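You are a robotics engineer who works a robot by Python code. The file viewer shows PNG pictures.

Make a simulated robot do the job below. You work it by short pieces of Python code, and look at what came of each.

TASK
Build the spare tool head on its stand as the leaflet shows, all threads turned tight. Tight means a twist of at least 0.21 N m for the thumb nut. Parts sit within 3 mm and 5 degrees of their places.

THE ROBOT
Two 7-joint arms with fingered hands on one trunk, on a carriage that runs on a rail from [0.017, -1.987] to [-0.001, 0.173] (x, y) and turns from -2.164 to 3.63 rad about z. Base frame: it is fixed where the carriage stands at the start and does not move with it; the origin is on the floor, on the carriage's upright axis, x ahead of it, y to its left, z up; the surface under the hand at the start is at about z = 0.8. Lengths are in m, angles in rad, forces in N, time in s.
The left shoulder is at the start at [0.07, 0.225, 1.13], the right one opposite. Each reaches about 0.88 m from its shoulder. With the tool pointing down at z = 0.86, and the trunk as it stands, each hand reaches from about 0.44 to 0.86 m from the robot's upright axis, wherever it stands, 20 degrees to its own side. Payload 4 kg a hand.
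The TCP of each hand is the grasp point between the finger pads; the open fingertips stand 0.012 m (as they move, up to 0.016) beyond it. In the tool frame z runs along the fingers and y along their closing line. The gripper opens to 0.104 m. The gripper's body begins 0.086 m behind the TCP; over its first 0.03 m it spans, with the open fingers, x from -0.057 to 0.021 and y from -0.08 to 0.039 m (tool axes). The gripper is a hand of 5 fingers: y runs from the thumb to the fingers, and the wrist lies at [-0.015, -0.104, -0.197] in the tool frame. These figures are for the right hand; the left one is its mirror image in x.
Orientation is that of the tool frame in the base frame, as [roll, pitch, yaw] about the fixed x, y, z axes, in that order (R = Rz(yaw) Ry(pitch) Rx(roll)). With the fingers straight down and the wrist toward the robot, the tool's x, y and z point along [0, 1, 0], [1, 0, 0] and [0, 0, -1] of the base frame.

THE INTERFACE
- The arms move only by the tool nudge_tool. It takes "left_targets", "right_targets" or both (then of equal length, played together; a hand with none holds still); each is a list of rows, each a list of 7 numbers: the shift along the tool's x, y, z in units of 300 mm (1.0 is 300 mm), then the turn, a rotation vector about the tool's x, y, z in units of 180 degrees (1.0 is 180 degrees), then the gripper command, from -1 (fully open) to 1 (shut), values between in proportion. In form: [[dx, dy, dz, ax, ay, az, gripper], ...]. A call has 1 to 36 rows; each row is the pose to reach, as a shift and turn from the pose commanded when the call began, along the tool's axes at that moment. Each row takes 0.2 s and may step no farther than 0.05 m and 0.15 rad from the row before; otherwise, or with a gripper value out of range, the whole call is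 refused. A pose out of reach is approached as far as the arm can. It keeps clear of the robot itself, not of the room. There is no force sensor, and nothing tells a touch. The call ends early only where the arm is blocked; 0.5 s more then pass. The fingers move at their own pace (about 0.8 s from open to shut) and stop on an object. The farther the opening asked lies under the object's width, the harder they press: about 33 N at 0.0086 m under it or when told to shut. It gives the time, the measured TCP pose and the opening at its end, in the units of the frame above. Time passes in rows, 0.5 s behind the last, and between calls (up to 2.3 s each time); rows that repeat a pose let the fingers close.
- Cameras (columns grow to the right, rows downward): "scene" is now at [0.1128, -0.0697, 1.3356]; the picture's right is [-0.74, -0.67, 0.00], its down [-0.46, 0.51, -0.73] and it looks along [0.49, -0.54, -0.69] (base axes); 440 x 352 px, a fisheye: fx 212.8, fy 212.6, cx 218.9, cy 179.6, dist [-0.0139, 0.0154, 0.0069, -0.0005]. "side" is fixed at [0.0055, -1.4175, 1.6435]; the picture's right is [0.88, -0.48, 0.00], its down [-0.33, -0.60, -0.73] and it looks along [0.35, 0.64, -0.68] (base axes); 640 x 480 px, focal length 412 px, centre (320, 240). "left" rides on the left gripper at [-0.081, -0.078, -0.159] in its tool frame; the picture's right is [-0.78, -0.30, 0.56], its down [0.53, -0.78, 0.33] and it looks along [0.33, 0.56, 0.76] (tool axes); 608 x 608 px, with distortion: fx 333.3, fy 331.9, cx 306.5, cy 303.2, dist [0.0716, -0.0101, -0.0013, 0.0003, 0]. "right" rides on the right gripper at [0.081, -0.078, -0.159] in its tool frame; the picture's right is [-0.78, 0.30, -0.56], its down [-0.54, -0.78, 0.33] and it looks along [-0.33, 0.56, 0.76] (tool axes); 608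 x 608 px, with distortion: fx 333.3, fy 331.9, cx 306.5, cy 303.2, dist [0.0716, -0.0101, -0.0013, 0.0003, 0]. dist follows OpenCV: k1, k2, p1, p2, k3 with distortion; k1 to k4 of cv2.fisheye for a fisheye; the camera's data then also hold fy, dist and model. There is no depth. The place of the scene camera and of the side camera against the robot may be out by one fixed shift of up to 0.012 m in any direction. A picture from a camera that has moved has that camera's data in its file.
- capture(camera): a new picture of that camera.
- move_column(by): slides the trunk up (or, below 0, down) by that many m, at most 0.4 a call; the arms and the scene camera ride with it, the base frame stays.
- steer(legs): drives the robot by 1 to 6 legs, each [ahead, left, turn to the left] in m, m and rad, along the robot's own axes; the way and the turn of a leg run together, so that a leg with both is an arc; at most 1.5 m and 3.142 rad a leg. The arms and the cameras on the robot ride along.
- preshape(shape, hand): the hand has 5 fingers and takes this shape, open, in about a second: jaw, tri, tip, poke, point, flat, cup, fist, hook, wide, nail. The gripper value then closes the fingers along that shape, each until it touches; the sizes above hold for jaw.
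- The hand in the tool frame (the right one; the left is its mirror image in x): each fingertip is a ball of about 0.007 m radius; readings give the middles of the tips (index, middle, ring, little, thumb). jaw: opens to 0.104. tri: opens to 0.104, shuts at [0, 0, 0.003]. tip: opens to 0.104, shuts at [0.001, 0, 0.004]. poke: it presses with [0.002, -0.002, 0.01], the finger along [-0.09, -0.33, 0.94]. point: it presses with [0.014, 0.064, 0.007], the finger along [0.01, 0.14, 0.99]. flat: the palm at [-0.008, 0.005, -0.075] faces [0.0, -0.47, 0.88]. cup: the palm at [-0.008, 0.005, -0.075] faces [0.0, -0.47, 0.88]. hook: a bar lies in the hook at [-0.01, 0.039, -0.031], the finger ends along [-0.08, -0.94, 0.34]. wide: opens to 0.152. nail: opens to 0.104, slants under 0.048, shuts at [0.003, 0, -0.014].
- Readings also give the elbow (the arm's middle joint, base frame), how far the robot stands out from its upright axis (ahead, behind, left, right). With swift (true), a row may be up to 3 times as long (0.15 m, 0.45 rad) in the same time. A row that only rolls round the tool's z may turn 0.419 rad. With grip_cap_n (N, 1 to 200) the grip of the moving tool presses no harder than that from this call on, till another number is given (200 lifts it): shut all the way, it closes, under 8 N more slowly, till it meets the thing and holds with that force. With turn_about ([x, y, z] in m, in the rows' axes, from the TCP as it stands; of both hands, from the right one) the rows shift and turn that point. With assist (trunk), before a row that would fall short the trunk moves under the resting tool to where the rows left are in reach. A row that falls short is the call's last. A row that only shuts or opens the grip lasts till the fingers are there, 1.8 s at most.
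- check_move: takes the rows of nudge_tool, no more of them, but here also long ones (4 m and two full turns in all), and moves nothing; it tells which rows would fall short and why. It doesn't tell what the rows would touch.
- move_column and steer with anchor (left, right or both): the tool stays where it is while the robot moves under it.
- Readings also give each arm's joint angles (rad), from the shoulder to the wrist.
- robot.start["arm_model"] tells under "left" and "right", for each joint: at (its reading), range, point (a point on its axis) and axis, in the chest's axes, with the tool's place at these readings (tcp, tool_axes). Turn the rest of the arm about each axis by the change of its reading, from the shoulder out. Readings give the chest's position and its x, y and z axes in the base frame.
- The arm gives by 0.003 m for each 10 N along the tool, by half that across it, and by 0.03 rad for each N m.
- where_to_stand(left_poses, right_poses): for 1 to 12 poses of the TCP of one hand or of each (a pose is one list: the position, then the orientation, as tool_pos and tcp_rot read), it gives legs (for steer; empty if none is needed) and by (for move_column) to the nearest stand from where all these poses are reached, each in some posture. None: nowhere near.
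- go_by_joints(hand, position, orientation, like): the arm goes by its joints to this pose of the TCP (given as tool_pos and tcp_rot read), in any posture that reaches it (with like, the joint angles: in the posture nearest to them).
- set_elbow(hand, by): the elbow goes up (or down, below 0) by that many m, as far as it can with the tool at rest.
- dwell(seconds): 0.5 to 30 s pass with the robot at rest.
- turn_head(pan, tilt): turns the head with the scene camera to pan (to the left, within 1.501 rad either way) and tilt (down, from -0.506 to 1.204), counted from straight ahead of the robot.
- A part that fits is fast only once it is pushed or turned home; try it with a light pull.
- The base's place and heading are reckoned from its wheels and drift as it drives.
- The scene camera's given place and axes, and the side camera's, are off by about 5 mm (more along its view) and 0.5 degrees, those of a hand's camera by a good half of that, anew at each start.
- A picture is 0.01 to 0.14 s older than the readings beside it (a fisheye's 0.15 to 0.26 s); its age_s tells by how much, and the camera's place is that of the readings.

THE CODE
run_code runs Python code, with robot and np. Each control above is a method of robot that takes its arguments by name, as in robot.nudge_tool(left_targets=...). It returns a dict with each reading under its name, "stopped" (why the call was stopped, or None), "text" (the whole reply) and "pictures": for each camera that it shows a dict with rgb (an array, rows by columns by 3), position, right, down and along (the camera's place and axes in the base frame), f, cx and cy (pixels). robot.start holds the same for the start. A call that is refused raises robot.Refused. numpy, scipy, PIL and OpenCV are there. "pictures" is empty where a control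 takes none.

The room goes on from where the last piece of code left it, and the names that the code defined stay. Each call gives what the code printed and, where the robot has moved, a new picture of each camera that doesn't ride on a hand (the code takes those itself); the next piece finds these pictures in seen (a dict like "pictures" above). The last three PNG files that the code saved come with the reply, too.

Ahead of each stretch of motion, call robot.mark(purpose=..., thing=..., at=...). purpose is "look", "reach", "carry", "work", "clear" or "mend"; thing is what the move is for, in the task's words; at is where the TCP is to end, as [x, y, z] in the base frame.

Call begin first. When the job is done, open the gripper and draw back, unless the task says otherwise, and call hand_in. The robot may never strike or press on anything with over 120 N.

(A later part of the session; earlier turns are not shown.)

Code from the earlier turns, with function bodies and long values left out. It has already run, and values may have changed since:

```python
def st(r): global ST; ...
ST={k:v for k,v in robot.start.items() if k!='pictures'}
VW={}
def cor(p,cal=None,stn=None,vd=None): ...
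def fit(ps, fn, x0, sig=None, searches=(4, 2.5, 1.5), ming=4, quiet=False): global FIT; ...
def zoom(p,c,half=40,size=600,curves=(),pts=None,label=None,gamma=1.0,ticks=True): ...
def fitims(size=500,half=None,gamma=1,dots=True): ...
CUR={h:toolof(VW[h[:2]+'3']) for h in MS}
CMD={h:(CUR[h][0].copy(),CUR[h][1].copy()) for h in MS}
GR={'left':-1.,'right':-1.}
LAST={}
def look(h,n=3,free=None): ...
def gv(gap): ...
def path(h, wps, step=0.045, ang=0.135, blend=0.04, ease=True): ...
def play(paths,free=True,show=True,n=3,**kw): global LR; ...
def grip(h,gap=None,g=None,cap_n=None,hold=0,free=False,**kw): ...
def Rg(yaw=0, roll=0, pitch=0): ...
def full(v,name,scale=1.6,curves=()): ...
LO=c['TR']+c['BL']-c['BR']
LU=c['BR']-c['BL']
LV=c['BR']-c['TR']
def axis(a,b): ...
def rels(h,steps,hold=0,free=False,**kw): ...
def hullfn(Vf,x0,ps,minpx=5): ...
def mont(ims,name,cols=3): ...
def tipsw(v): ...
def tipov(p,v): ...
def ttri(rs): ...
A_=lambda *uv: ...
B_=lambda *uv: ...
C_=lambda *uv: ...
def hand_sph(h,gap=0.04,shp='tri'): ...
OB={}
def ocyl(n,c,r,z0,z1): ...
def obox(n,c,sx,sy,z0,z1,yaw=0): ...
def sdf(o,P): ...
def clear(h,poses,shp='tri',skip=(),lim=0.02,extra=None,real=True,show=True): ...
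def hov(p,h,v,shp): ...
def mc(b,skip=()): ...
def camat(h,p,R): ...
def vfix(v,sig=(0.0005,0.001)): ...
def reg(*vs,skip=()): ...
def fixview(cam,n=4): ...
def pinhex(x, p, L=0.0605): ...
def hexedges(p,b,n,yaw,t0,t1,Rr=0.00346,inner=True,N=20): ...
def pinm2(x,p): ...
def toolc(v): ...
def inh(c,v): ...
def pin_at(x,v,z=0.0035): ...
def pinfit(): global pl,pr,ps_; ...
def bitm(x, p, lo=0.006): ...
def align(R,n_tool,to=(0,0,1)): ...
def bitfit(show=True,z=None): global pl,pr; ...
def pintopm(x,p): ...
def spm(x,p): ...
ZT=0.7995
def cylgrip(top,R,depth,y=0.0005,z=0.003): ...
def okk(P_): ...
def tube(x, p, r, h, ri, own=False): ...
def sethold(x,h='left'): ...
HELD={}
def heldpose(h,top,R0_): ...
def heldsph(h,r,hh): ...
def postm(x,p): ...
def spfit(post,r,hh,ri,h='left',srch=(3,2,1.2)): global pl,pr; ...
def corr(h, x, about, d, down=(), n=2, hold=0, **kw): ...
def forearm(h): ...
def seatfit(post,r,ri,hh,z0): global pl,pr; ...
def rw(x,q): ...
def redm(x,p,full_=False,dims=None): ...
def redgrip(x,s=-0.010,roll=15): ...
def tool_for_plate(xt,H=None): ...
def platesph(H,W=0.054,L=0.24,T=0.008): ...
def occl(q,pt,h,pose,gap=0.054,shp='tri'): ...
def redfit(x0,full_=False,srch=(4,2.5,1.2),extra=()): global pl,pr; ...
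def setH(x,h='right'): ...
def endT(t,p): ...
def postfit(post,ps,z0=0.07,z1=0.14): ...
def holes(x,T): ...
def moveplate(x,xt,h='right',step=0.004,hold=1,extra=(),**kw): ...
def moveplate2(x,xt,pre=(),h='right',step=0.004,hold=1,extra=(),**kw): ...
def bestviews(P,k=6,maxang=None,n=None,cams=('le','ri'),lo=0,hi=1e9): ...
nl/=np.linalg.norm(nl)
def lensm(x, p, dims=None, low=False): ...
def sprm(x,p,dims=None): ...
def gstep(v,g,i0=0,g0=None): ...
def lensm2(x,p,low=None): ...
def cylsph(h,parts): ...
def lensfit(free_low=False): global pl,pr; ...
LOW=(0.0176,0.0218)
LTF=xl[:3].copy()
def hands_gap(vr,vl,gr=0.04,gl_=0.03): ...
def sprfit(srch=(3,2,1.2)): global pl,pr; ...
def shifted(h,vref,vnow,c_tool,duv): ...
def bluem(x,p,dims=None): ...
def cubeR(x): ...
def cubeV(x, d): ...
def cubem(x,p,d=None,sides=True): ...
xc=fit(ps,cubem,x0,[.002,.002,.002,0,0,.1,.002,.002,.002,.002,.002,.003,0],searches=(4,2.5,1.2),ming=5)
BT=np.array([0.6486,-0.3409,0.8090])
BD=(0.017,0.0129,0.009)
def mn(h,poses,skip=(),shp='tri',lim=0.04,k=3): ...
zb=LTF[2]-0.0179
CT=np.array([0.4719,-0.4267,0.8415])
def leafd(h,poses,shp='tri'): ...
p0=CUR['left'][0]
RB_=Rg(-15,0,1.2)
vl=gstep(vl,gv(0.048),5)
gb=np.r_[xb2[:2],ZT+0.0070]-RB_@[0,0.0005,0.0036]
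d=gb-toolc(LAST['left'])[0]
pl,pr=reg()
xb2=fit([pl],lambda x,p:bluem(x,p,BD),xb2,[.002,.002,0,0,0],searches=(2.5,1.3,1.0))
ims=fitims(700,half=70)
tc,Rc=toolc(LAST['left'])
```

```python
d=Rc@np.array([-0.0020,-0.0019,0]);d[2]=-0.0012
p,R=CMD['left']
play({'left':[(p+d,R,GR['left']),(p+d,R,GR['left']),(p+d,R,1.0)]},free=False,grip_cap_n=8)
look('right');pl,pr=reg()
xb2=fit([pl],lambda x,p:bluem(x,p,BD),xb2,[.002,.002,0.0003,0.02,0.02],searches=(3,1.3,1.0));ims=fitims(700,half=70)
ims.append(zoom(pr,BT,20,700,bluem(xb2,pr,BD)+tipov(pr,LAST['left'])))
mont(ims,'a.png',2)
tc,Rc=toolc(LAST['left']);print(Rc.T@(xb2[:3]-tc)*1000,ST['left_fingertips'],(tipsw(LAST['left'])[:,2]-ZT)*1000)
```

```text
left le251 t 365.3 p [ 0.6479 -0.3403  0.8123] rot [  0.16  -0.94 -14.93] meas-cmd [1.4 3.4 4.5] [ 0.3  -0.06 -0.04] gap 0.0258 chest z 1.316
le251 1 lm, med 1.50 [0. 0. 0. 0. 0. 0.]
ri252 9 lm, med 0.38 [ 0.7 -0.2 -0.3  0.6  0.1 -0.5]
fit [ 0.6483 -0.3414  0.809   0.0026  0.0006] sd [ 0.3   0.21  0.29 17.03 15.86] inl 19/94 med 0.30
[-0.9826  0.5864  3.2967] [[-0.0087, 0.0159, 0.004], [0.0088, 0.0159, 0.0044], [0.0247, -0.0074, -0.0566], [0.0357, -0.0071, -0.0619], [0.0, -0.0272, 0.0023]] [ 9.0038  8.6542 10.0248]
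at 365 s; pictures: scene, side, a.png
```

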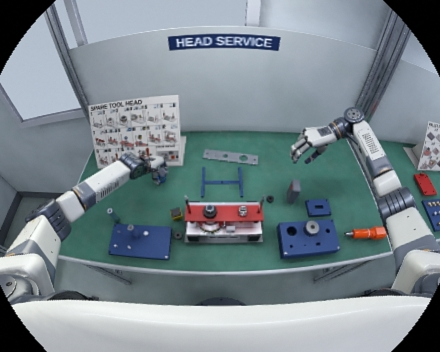

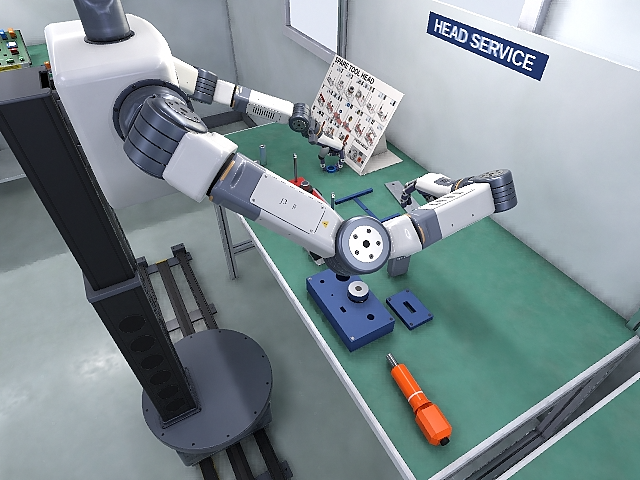

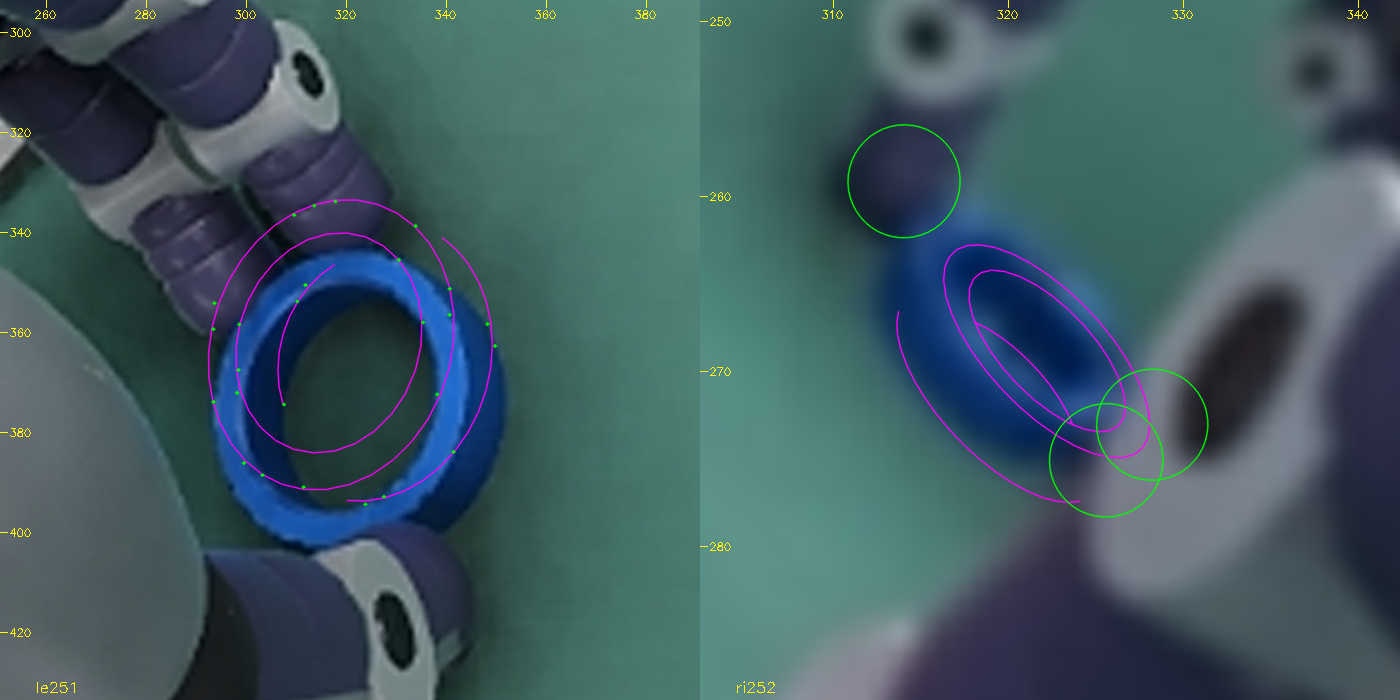

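```python
robot.mark(purpose="carry",thing="blue ring",at=[0.433,-0.553,0.942])
rels('left',[((0,0,0.004),2),((0,0,0.008),2),((0,0,0.016),2)],hold=0,free=True)
look('right');pl,pr=reg();tc,Rc=toolc(LAST['left']);f=np.array(ST['left_fingertips']);print(f[[0,1,4]])
c0=tc+Rc@[0,(f[0,1]+f[1,1])/4+f[4,1]/2+0.001,0.0035]
xb2=fit([pl],lambda x,p:bluem(x,p,BD),[*c0,0,0],[.003,.003,0.001,0.05,0.05],searches=(3,1.3,1.0));ims=fitims(700,half=70)
ims.append(zoom(pr,c0,20,700,bluem(xb2,pr,BD)+tipov(pr,LAST['left'])))
mont(ims,'a.png',2);sethold(xb2,'left')
```

```text
left le253 t 367.0 p [ 0.6478 -0.3416  0.8384] rot [  0.22  -1.13 -14.89] meas-cmd [1.4 2.1 2.7] [ 0.3  -0.27 -0.  ] gap 0.0237 chest z 1.316
le253 1 lm, med 1.68 [0. 0. 0. 0. 0. 0.]
ri254 9 lm, med 0.39 [ 0.6 -0.2 -0.3  0.5  0.1 -0.6]
[[-0.0086  0.0151  0.0048]
 [ 0.0078  0.0158  0.0045]
 [ 0.     -0.0253  0.0032]]
fit [ 0.6429 -0.3402  0.8347 -0.0213 -0.0577] sd [ 0.37  0.24  0.68 16.14 18.24] inl 72/94 med 0.22
in hand [ 0.1402 -5.2158  3.6213] [-0.0574  0.014  -0.9983] tilt [-1.2214 -3.3072]
at 367 s; pictures: scene, side, a.png
```

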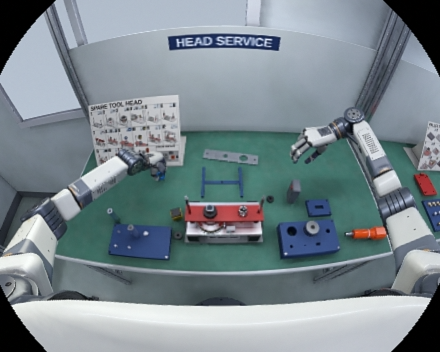

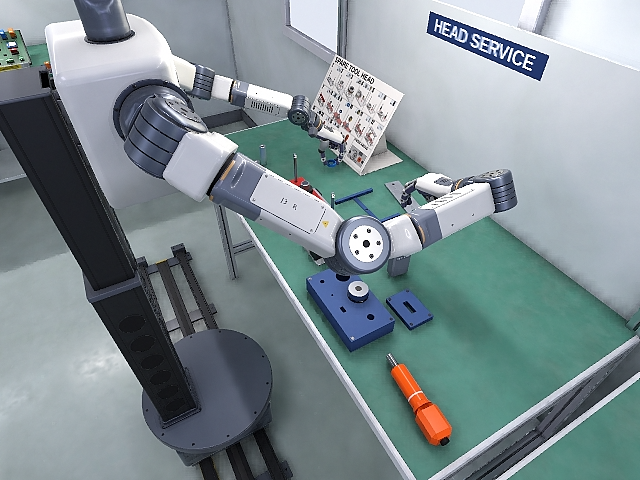

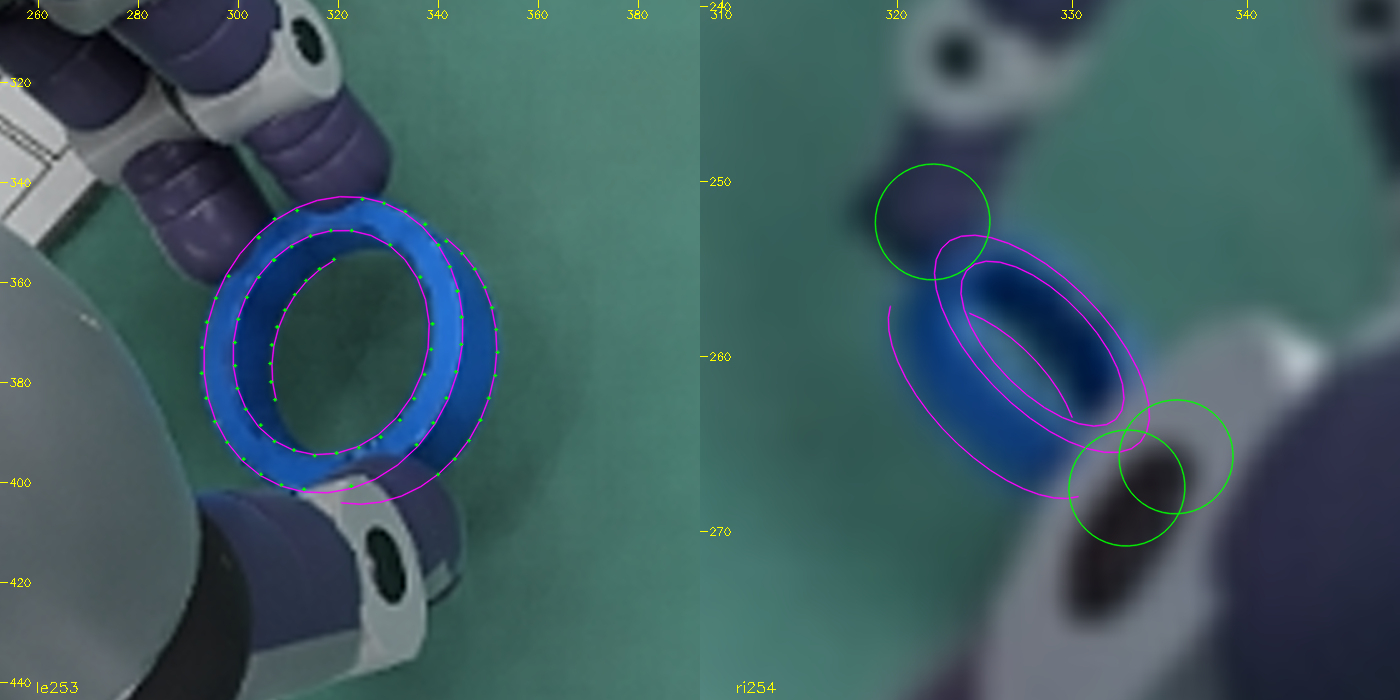

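```python
v0=LAST['left'];st(robot.dwell(seconds=2));look('left');pl=cor(LAST['left'])
xb3=fit([pl],lambda x,p:bluem(x,p,BD),xb2,[.003,.003,0.001,0.05,0.05],searches=(2,1.3,1.0));sethold(xb3,'left');print(ST['left_fingertips'],ST['left_finger_gap'])
mont([zoom(VW[v],[320,370],50,800) for v in (v0,LAST['left'])],'a.png',2)
```

```text
fit [ 0.6427 -0.3398  0.8344 -0.0231 -0.0525] sd [ 0.37  0.25  0.67 14.48 17.89] inl 69/94 med 0.19
in hand [ 0.3808 -5.506   3.5074] [-0.0534  0.0103 -0.9985] tilt [-1.323  -3.0059]
[[-0.0086, 0.0151, 0.0048], [0.009, 0.016, 0.004], [0.0252, -0.0046, -0.0666], [0.0361, -0.0067, -0.0711], [0.0008, -0.0255, 0.0026]] 0.022
at 369 s; pictures: scene, side, a.png
```

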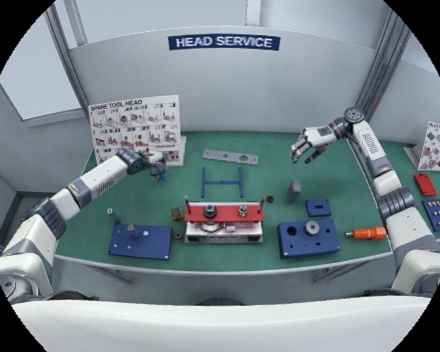

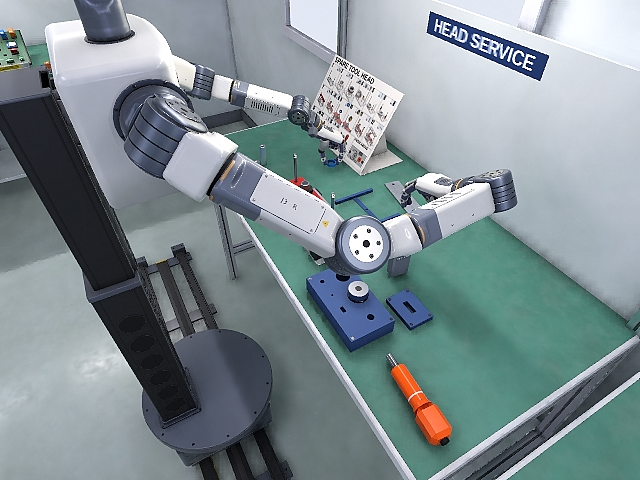

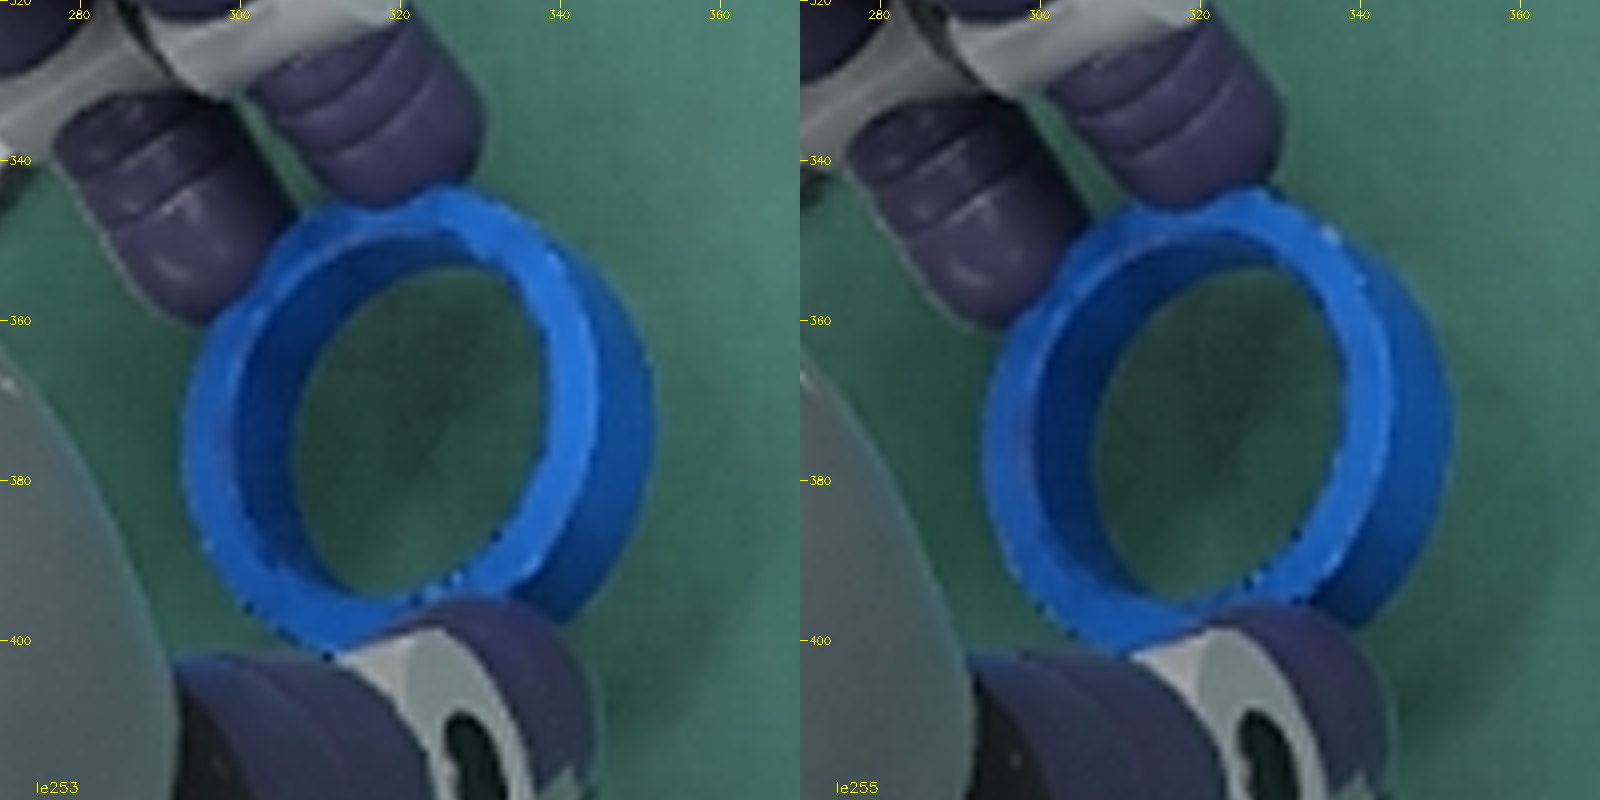

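```python
OB.pop('blue',None);OB.pop('leaflet',None)
c,n=HELD['left'];n=np.array([-0.035,0.012,-1]);HELD['left']=(c,n/np.linalg.norm(n))
pH,RH=heldpose('left',LTF+[0,0,0.009+0.006],Rg(-40,0,0))
p0=CUR['left'][0]
vl=path('left',[(p0+[-0.01,-0.02,0.08],None,None),(np.array([0.53,-0.55,0.995]),Rg(-35,0,0),None),(pH+[0.008,-0.005,0.022],RH,None,0.03),(pH,RH,None,0.015)],blend=0.05,step=0.035)
b=clear('left',[(p,R,gv(0.026)) for p,R,g in vl],real=False,extra=cylsph('left',[(0.017,0,0.009)]),lim=0.03);print(len(vl))
if okk({'left':vl}) and min(v[0] for v in b.values())>0.004:
    play({'left':vl})
def bluefit(srch=(2.5,1.3,1.0)):
    global pl,pr
    look('right');pl,pr=reg();tc,Rc=toolc(LAST['left']);c,n=HELD['left'];n=Rc@n
    x=fit([pl,pr],lambda x,p:bluem(x,p,BD),[*(tc+Rc@c),n[0]/n[2],n[1]/n[2]],[.002,.002,.002,.04,.04],searches=srch);ims=[zoom(p,x[:3]-[0,0,0.012],50 if p is pl else 30,800,bluem(x,p,BD)+[(q,1) for q in lensm2(np.r_[LTF,0,0],p,LOW)[:4]]) for p in (pl,pr)]
    b=x[:3]-axis(x[3],x[4])*0.009;e=b-LTF;print('bottom-stub top',e*1000,'tilt',np.degrees(x[3:5]));mont(ims,'a.png',2);return x,e
xb2,e=bluefit()
```

```text
left clear: {'stub': (np.float64(6.3), 'held', 13), 'lens': (np.float64(23.8), 'held', 13)}
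14
every row is in reach
left le256 t 372.2 p [ 0.4359 -0.5581  0.9658] rot [ -2.16  -0.66 -40.17] meas-cmd [0.2 0.5 0.4] [ 0.19 -0.15 -0.19] gap 0.0218 chest z 1.3159
le256 11 lm, med 0.25 [ 0.5 -0.  -0.3 -0.7  0.3 -0.8]
ri257 8 lm, med 0.43 [ 0.6 -0.1 -0.2  0.6  0.1 -0.6]
fit [ 0.4315 -0.5545  0.9619  0.0038  0.0102] sd [ 0.14  0.1   0.18 11.04 12.46] inl 124/188 med 0.25
bottom-stub top [-1.6101 -1.7717  3.4345] tilt [0.219 0.584]
at 372 s; pictures: scene, side, a.png
```

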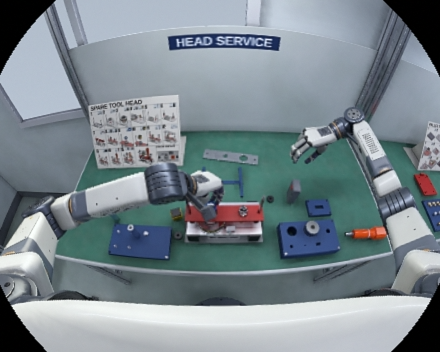

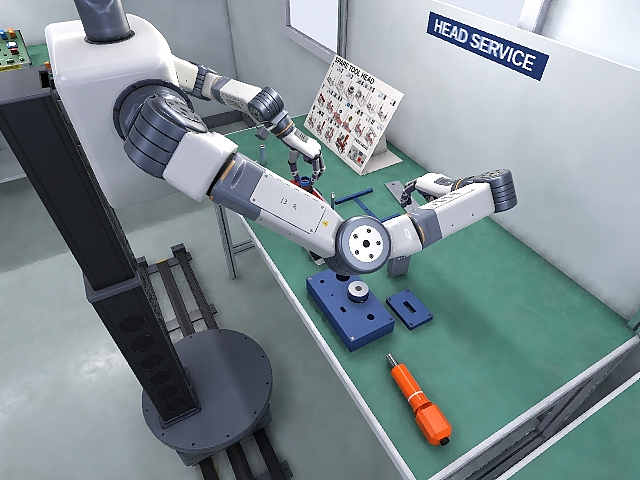

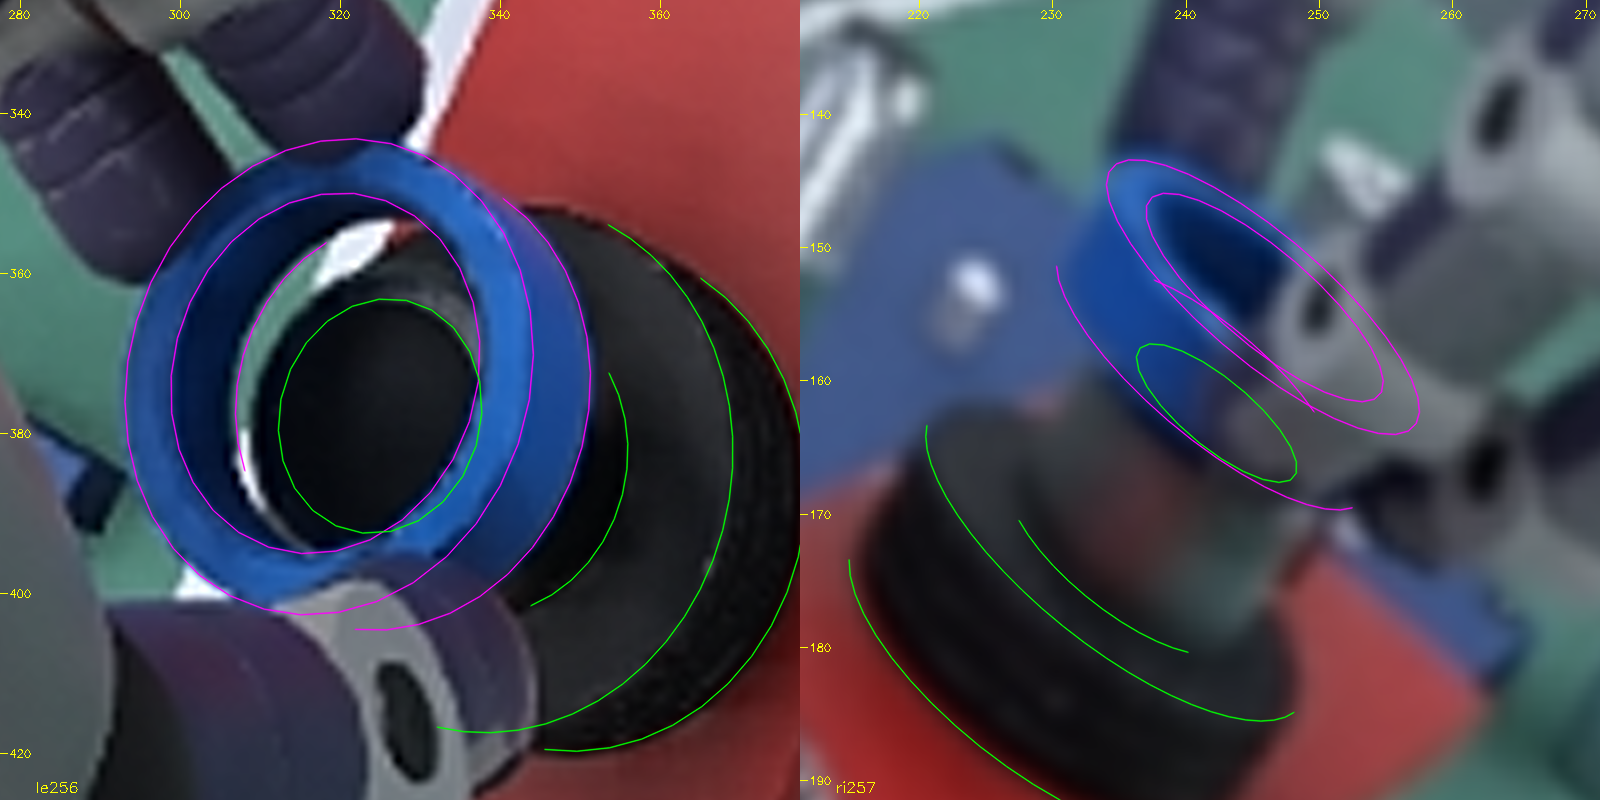

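```python
yl=fit([pl,pr],lambda y,p:lensm2(np.r_[y[:2],LTF[2],0,0],p,LOW)[1:4],LTF[:2],[.001,.001],searches=(2,1.2),ming=3);print((yl-LTF[:2])*1000)
sethold(xb2,'left');d=yl-(xb2[:3]-axis(xb2[3],xb2[4])*0.009)[:2];print(d*1000)
rels('left',[((d[0]*0.85,d[1]*0.85,0),1),((0,0,-0.001),1),((0,0,-0.0045),3)],hold=0)
xb2,e=bluefit();sethold(xb2,'left')
```

```text
fit [ 0.433  -0.5527] sd [0.09 0.12] inl 86/116 med 0.14
[-0.1436  0.1892]
in hand [ 0.5514 -5.272   3.7389] [-0.0279  0.0075 -0.9996] tilt [0.219 0.584]
[1.4665 1.9609]
left le258 t 373.6 p [ 0.4369 -0.5565  0.9619] rot [ -2.16  -0.56 -40.06] meas-cmd [-0.1  0.5  2. ] [ 0.27 -0.06 -0.08] gap 0.0218 chest z 1.3159
le258 12 lm, med 0.28 [-0.2 -0.5  0.6  0.4 -0.1  0.4]
ri259 9 lm, med 0.38 [ 0.7 -0.3 -0.4  0.6 -0.  -0.5]
fit [ 0.4337 -0.5534  0.9581 -0.003   0.0001] sd [ 0.14  0.1   0.18 10.2  11.71] inl 129/188 med 0.21
bottom-stub top [ 0.6095 -0.562  -0.3678] tilt [-0.1715  0.0074]
in hand [ 0.3852 -5.3573  3.5477] [-0.0394  0.0076 -0.9992] tilt [-0.1715  0.0074]
at 374 s; pictures: scene, side, a.png
```

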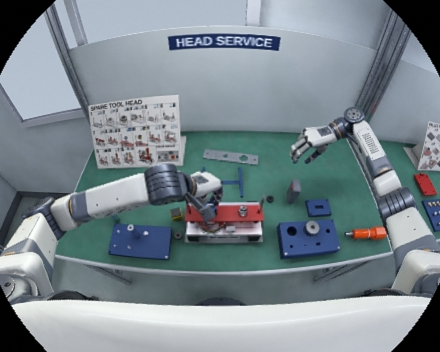

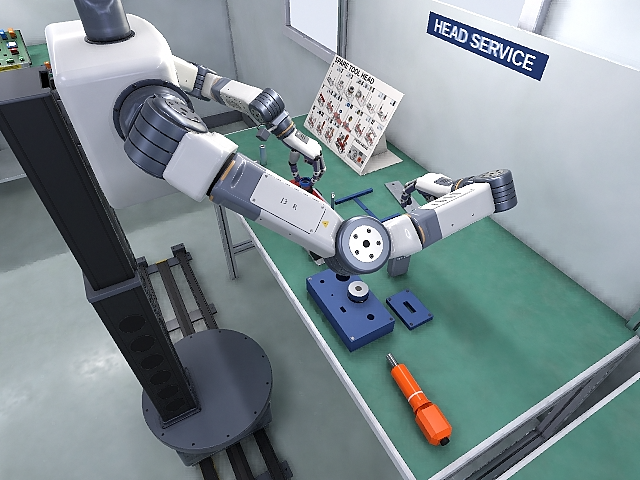

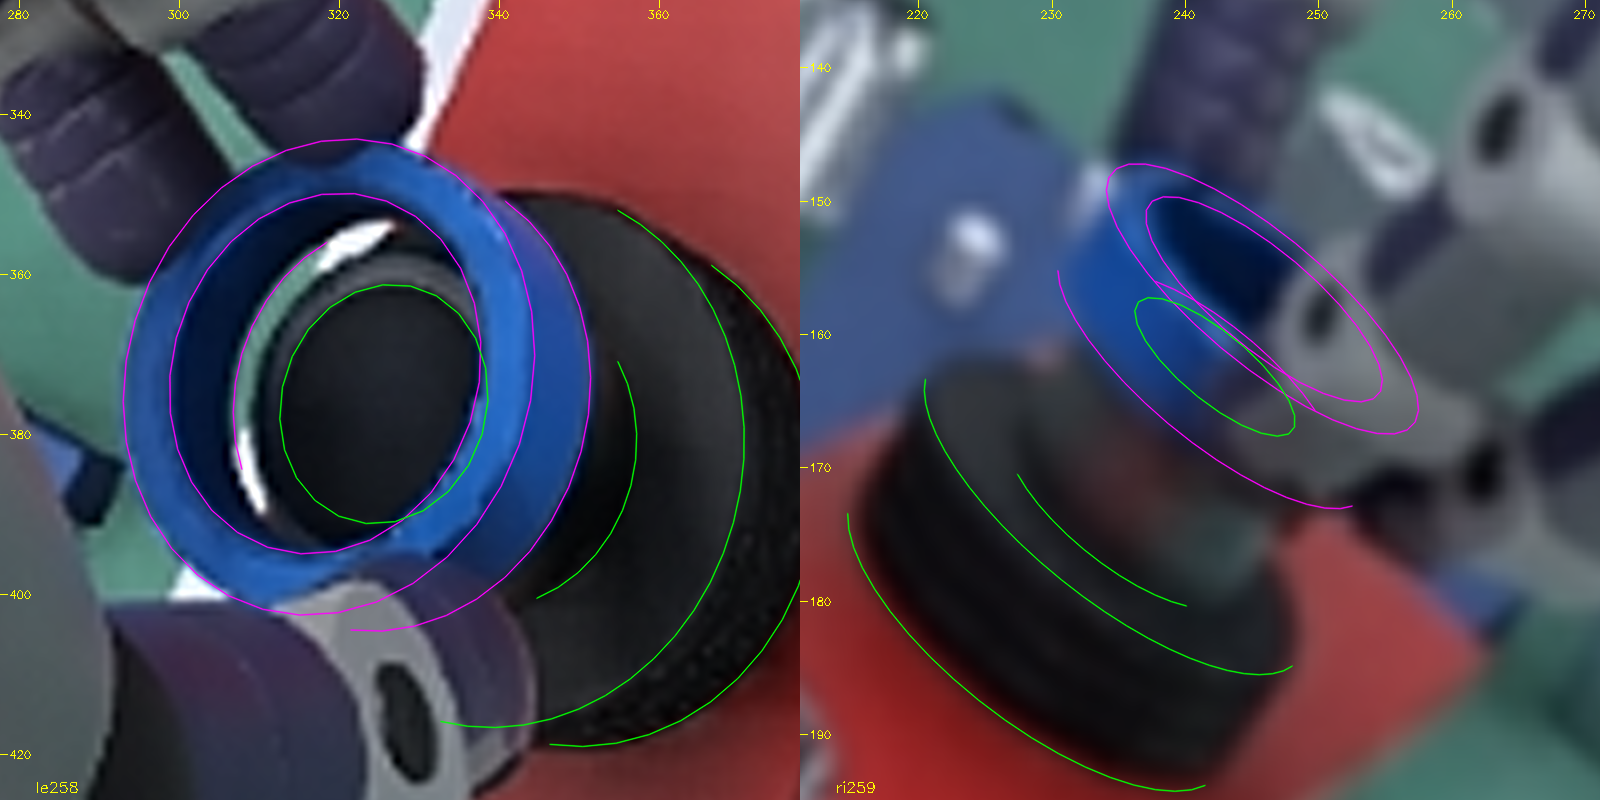

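```python
rels('left',[((-0.0005,0.0006,-0.001),1),((0,0,-0.008),4)],hold=0)
xb2,e=bluefit();sethold(xb2,'left')
```

```text
left le260 t 375.0 p [ 0.4385 -0.5561  0.9536] rot [ -2.09  -0.67 -40.13] meas-cmd [2.  0.3 2.7] [ 0.25 -0.2  -0.15] gap 0.0219 chest z 1.3159
le260 10 lm, med 0.29 [ 1.2 -0.  -0.1 -0.3  1.4 -0.3]
ri261 10 lm, med 0.39 [ 0.8 -0.3 -0.4  0.5  0.2 -0.5]
fit [ 0.4336 -0.5529  0.9489  0.0106  0.0131] sd [ 0.15  0.12  0.2  11.34 13.34] inl 113/188 med 0.22
bottom-stub top [ 0.3901 -0.2062 -9.5854] tilt [0.6085 0.7518]
in hand [ 0.5826 -5.3418  3.9342] [-0.0208  0.0105 -0.9997] tilt [0.6085 0.7518]
at 375 s; pictures: scene, side, a.png
```

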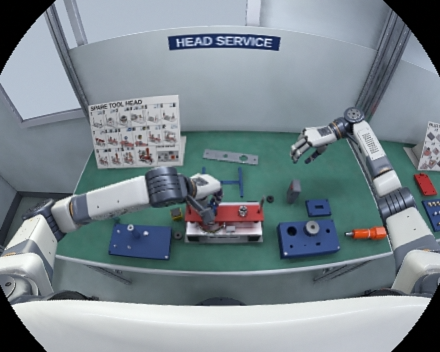

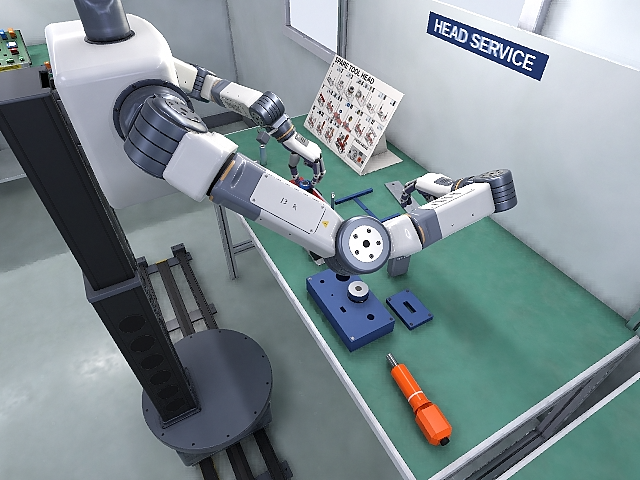

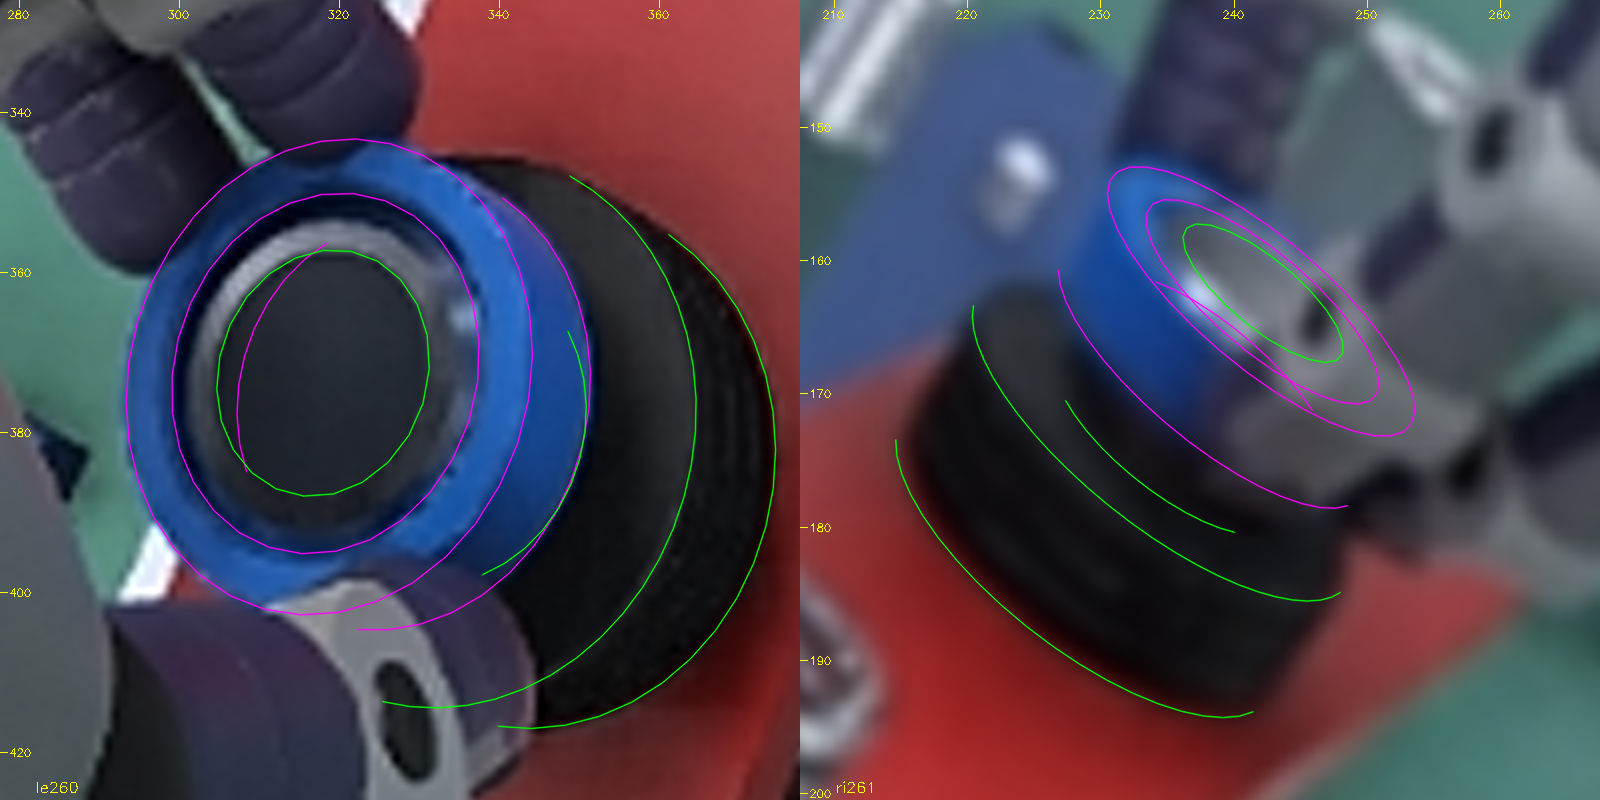

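```python
rels('left',[((-0.0003,0.0002,-0.006),3),((0,0,-0.003),2)],hold=0)
xb2,e=bluefit();sethold(xb2,'left')
```

```text
left le262 t 376.3 p [ 0.4364 -0.5572  0.944 ] rot [ -2.14  -0.68 -40.21] meas-cmd [ 0.2 -1.   2.1] [ 0.2  -0.18 -0.22] gap 0.0206 chest z 1.3159
le262 10 lm, med 0.33 [-0.4  0.2 -0.6 -1.  -0.4 -1. ]
ri263 9 lm, med 0.34 [ 0.7 -0.3 -0.4  0.6  0.  -0.5]
fit [ 0.4321 -0.5531  0.9412 -0.0014  0.0097] sd [ 0.14  0.12  0.21 13.18 14.54] inl 96/188 med 0.21
bottom-stub top [ -1.007   -0.3459 -17.3007] tilt [-0.0818  0.5582]
in hand [ 0.0788 -5.4098  3.2974] [-0.0307  0.0042 -0.9995] tilt [-0.0818  0.5582]
at 376 s; pictures: scene, side, a.png
```

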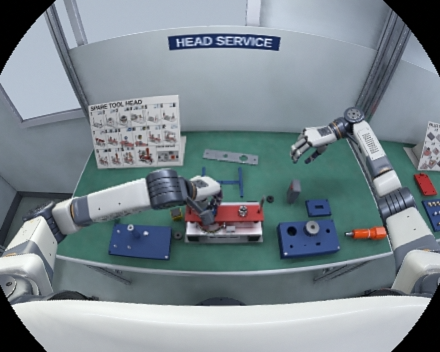

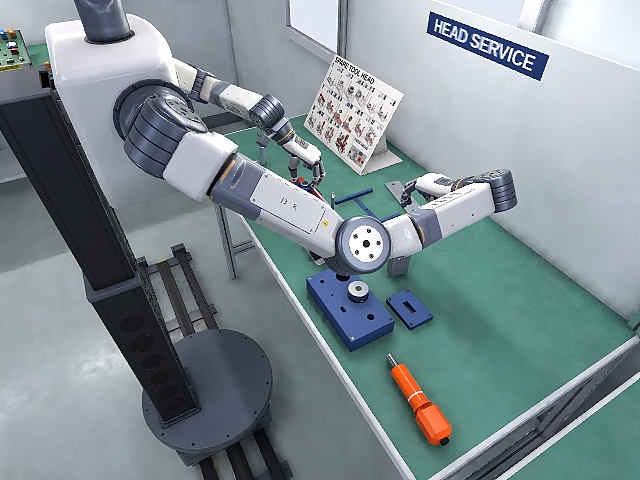

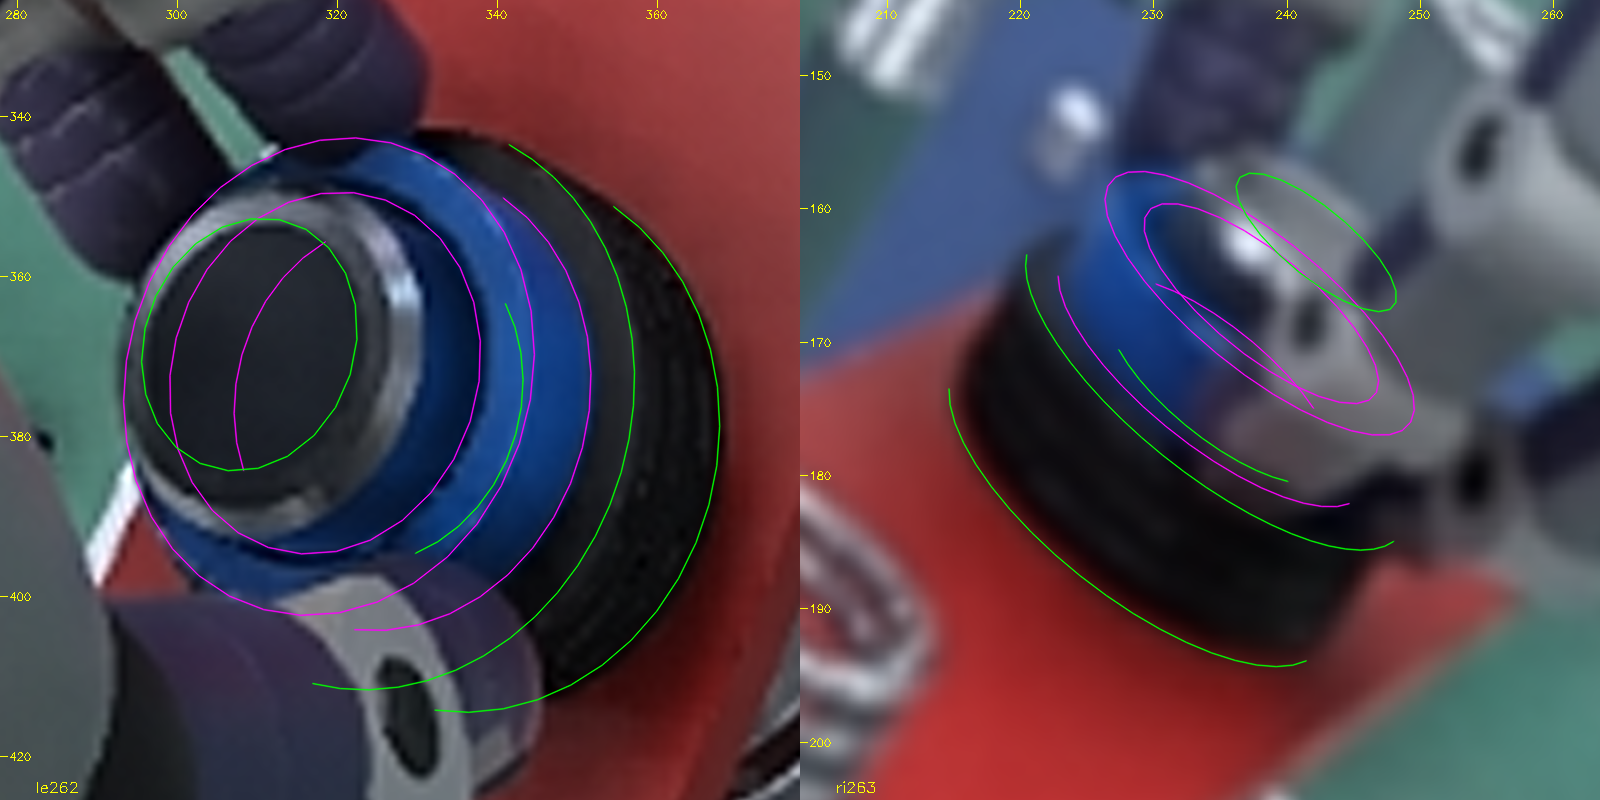

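```python
robot.mark(purpose="clear",thing="blue ring",at=[0.45,-0.55,1.05])
grip('left',0.052)
look('right');pl,pr=reg()
xb2=fit([pl,pr],lambda x,p:bluem(x,p,BD)[:3],xb2,[.002,.002,.002,.04,.04],searches=(2,1.2));print((xb2[:3]-LTF)*1000)
mont([zoom(p,xb2[:3]-[0,0,0.012],50 if p is pl else 30,700,bluem(xb2,p,BD)[:3]) for p in (pl,pr)],'a.png',2)
ocyl('blue',LTF,0.017,zb,zb+0.009)
ROLLC=28;RC_=Rg(-159.4,ROLLC,0);gc=CT-[0,0,0.016]-RC_@[0,0,0.0035]
p0=CUR['left'][0]
vl=path('left',[(p0+[0.003,-0.003,0.04],None,None,0.03),(np.array([0.50,-0.54,1.05]),Rg(-65,5,0),None),(np.array([0.52,-0.44,1.03]),Rg(-125,20,0),None),(gc+[0.005,0.012,0.11],RC_,None),(gc+[0,0.002,0.04],RC_,None,0.03)],blend=0.05)
obox('cube',CT,0.037,0.037,0.7995,0.8415,-69.4)
clear('left',vl,real=False,lim=0.03);print(len(vl));okk({'left':vl})
```

```text
left le264 t 377.9 p [ 0.4365 -0.5574  0.944 ] rot [ -2.15  -0.68 -40.21] meas-cmd [ 0.3 -1.2  2.1] [ 0.2  -0.17 -0.23] gap 0.053 chest z 1.3159
 tips [[-0.0081, 0.0329, 0.0038], [0.0088, 0.0336, 0.0035], [0.0251, -0.0058, -0.0556], [0.0363, -0.0087, -0.0616], [0.0004, -0.0339, 0.0027]]
le264 9 lm, med 0.33 [-0.3  0.3 -0.6 -1.1 -0.4 -0.9]
ri265 9 lm, med 0.38 [ 0.7 -0.3 -0.4  0.5  0.1 -0.5]
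fit [ 0.432  -0.5531  0.9413  0.0075 -0.0049] sd [ 0.13  0.1   0.18 11.41 13.49] inl 113/168 med 0.22
[-1.0777 -0.2722 -8.1951]
left clear: {'stub': (np.float64(8.4), 'thumb', 0), 'blue': (np.float64(9.3), 'thumb', 0), 'lens': (np.float64(15.4), 'thumb', 0), 'red': (np.float64(16.2), 'little', 20), 'cube': (np.float64(16.9), 'index', 20), 'supL': (np.float64(18.7), 'middle', 20), 'postL': (np.float64(19.9), 'thumb', 2), 'base': (np.float64(25.3), 'middle', 20), 'blkL': (np.float64(28.7), 'little', 20)}
21
every row is in reach
at 378 s; pictures: scene, side, a.png
```

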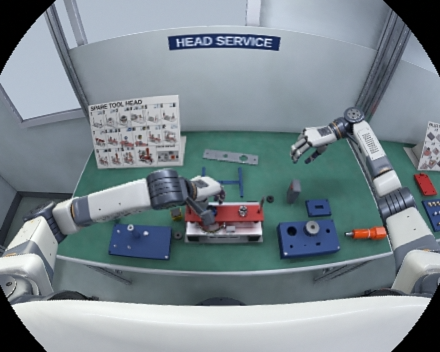

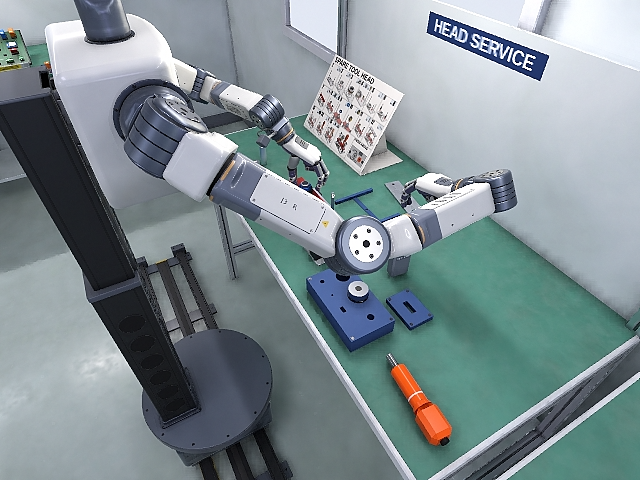

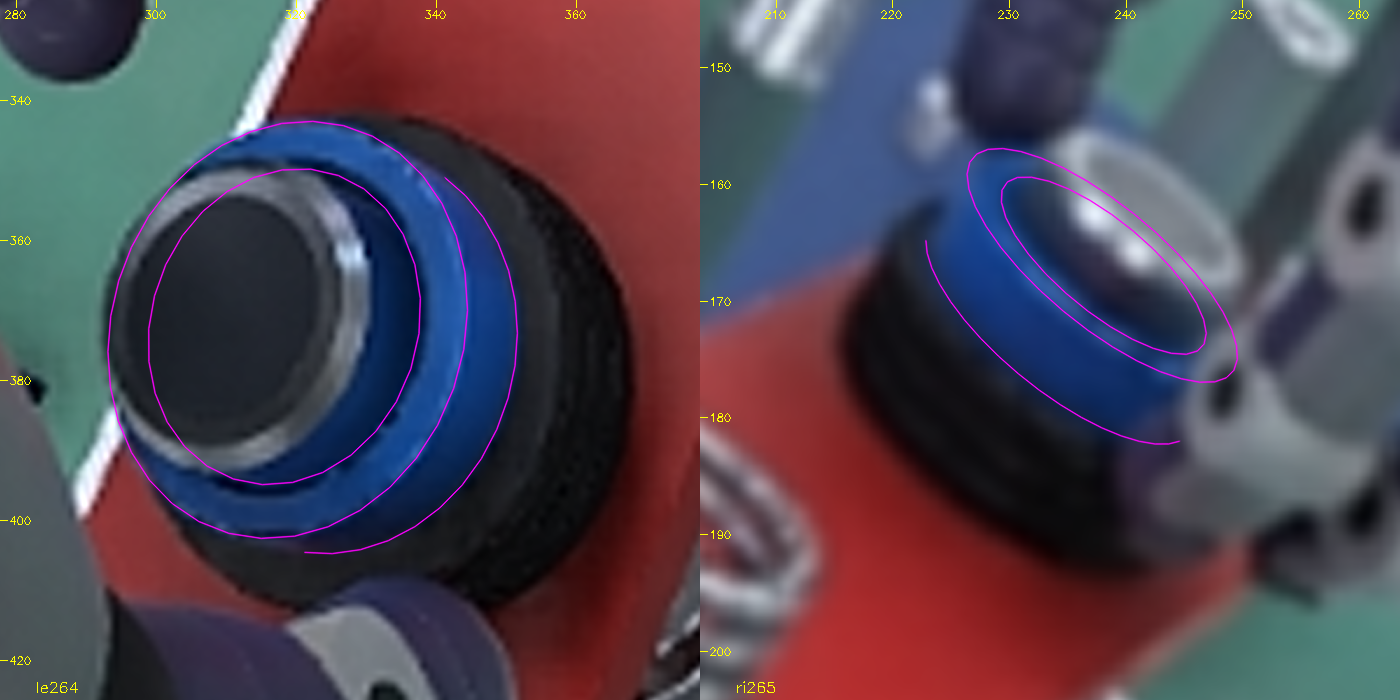

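```python
robot.mark(purpose="reach",thing="camera cube",at=[float(a) for a in gc])
play({'left':vl});forearm('left');print(ST['left_joint angles'])
look('right');pl,pr=reg();full(pl,'b.png',2)
VIS={};vs=['ri35','ri236','ri37','ri230','le26','le138','le237','le221','ri56',LAST['left']];ps=[cor(v) for v in vs]
mont([zoom(pl,xc[:3]-[0,0,0.015],70,900,cubem(xc,pl)+[(q,1) for q in hullfn(lambda x:cubeV(x,x[6:]),xc,[pl],2)(xc,pl)]),zoom(pl,xc[:3]-[0,0,0.015],70,900,gamma=0.7)],'a.png')
```

```text
left le266 t 383.3 p [ 0.4705 -0.4185  0.8694] rot [  28.     -0.16 -159.16] meas-cmd [-0.7  5.2  1.2] [0.14 0.   0.05] gap 0.053 chest z 1.3147
left forearm {} wrist [ 0.5399 -0.3073  1.0501] elbow [ 0.2781 -0.1535  1.1421]
[0.838, 0.728, -1.204, 1.353, 1.878, -1.435, -2.519]
le266 5 lm, med 0.68 [-0.7  0.7  0.7 -0.4 -0.3  0.1]
ri267 9 lm, med 0.37 [ 0.7 -0.3 -0.3  0.5  0.2 -0.6]
at 383 s; pictures: scene, side, b.png, a.png
```

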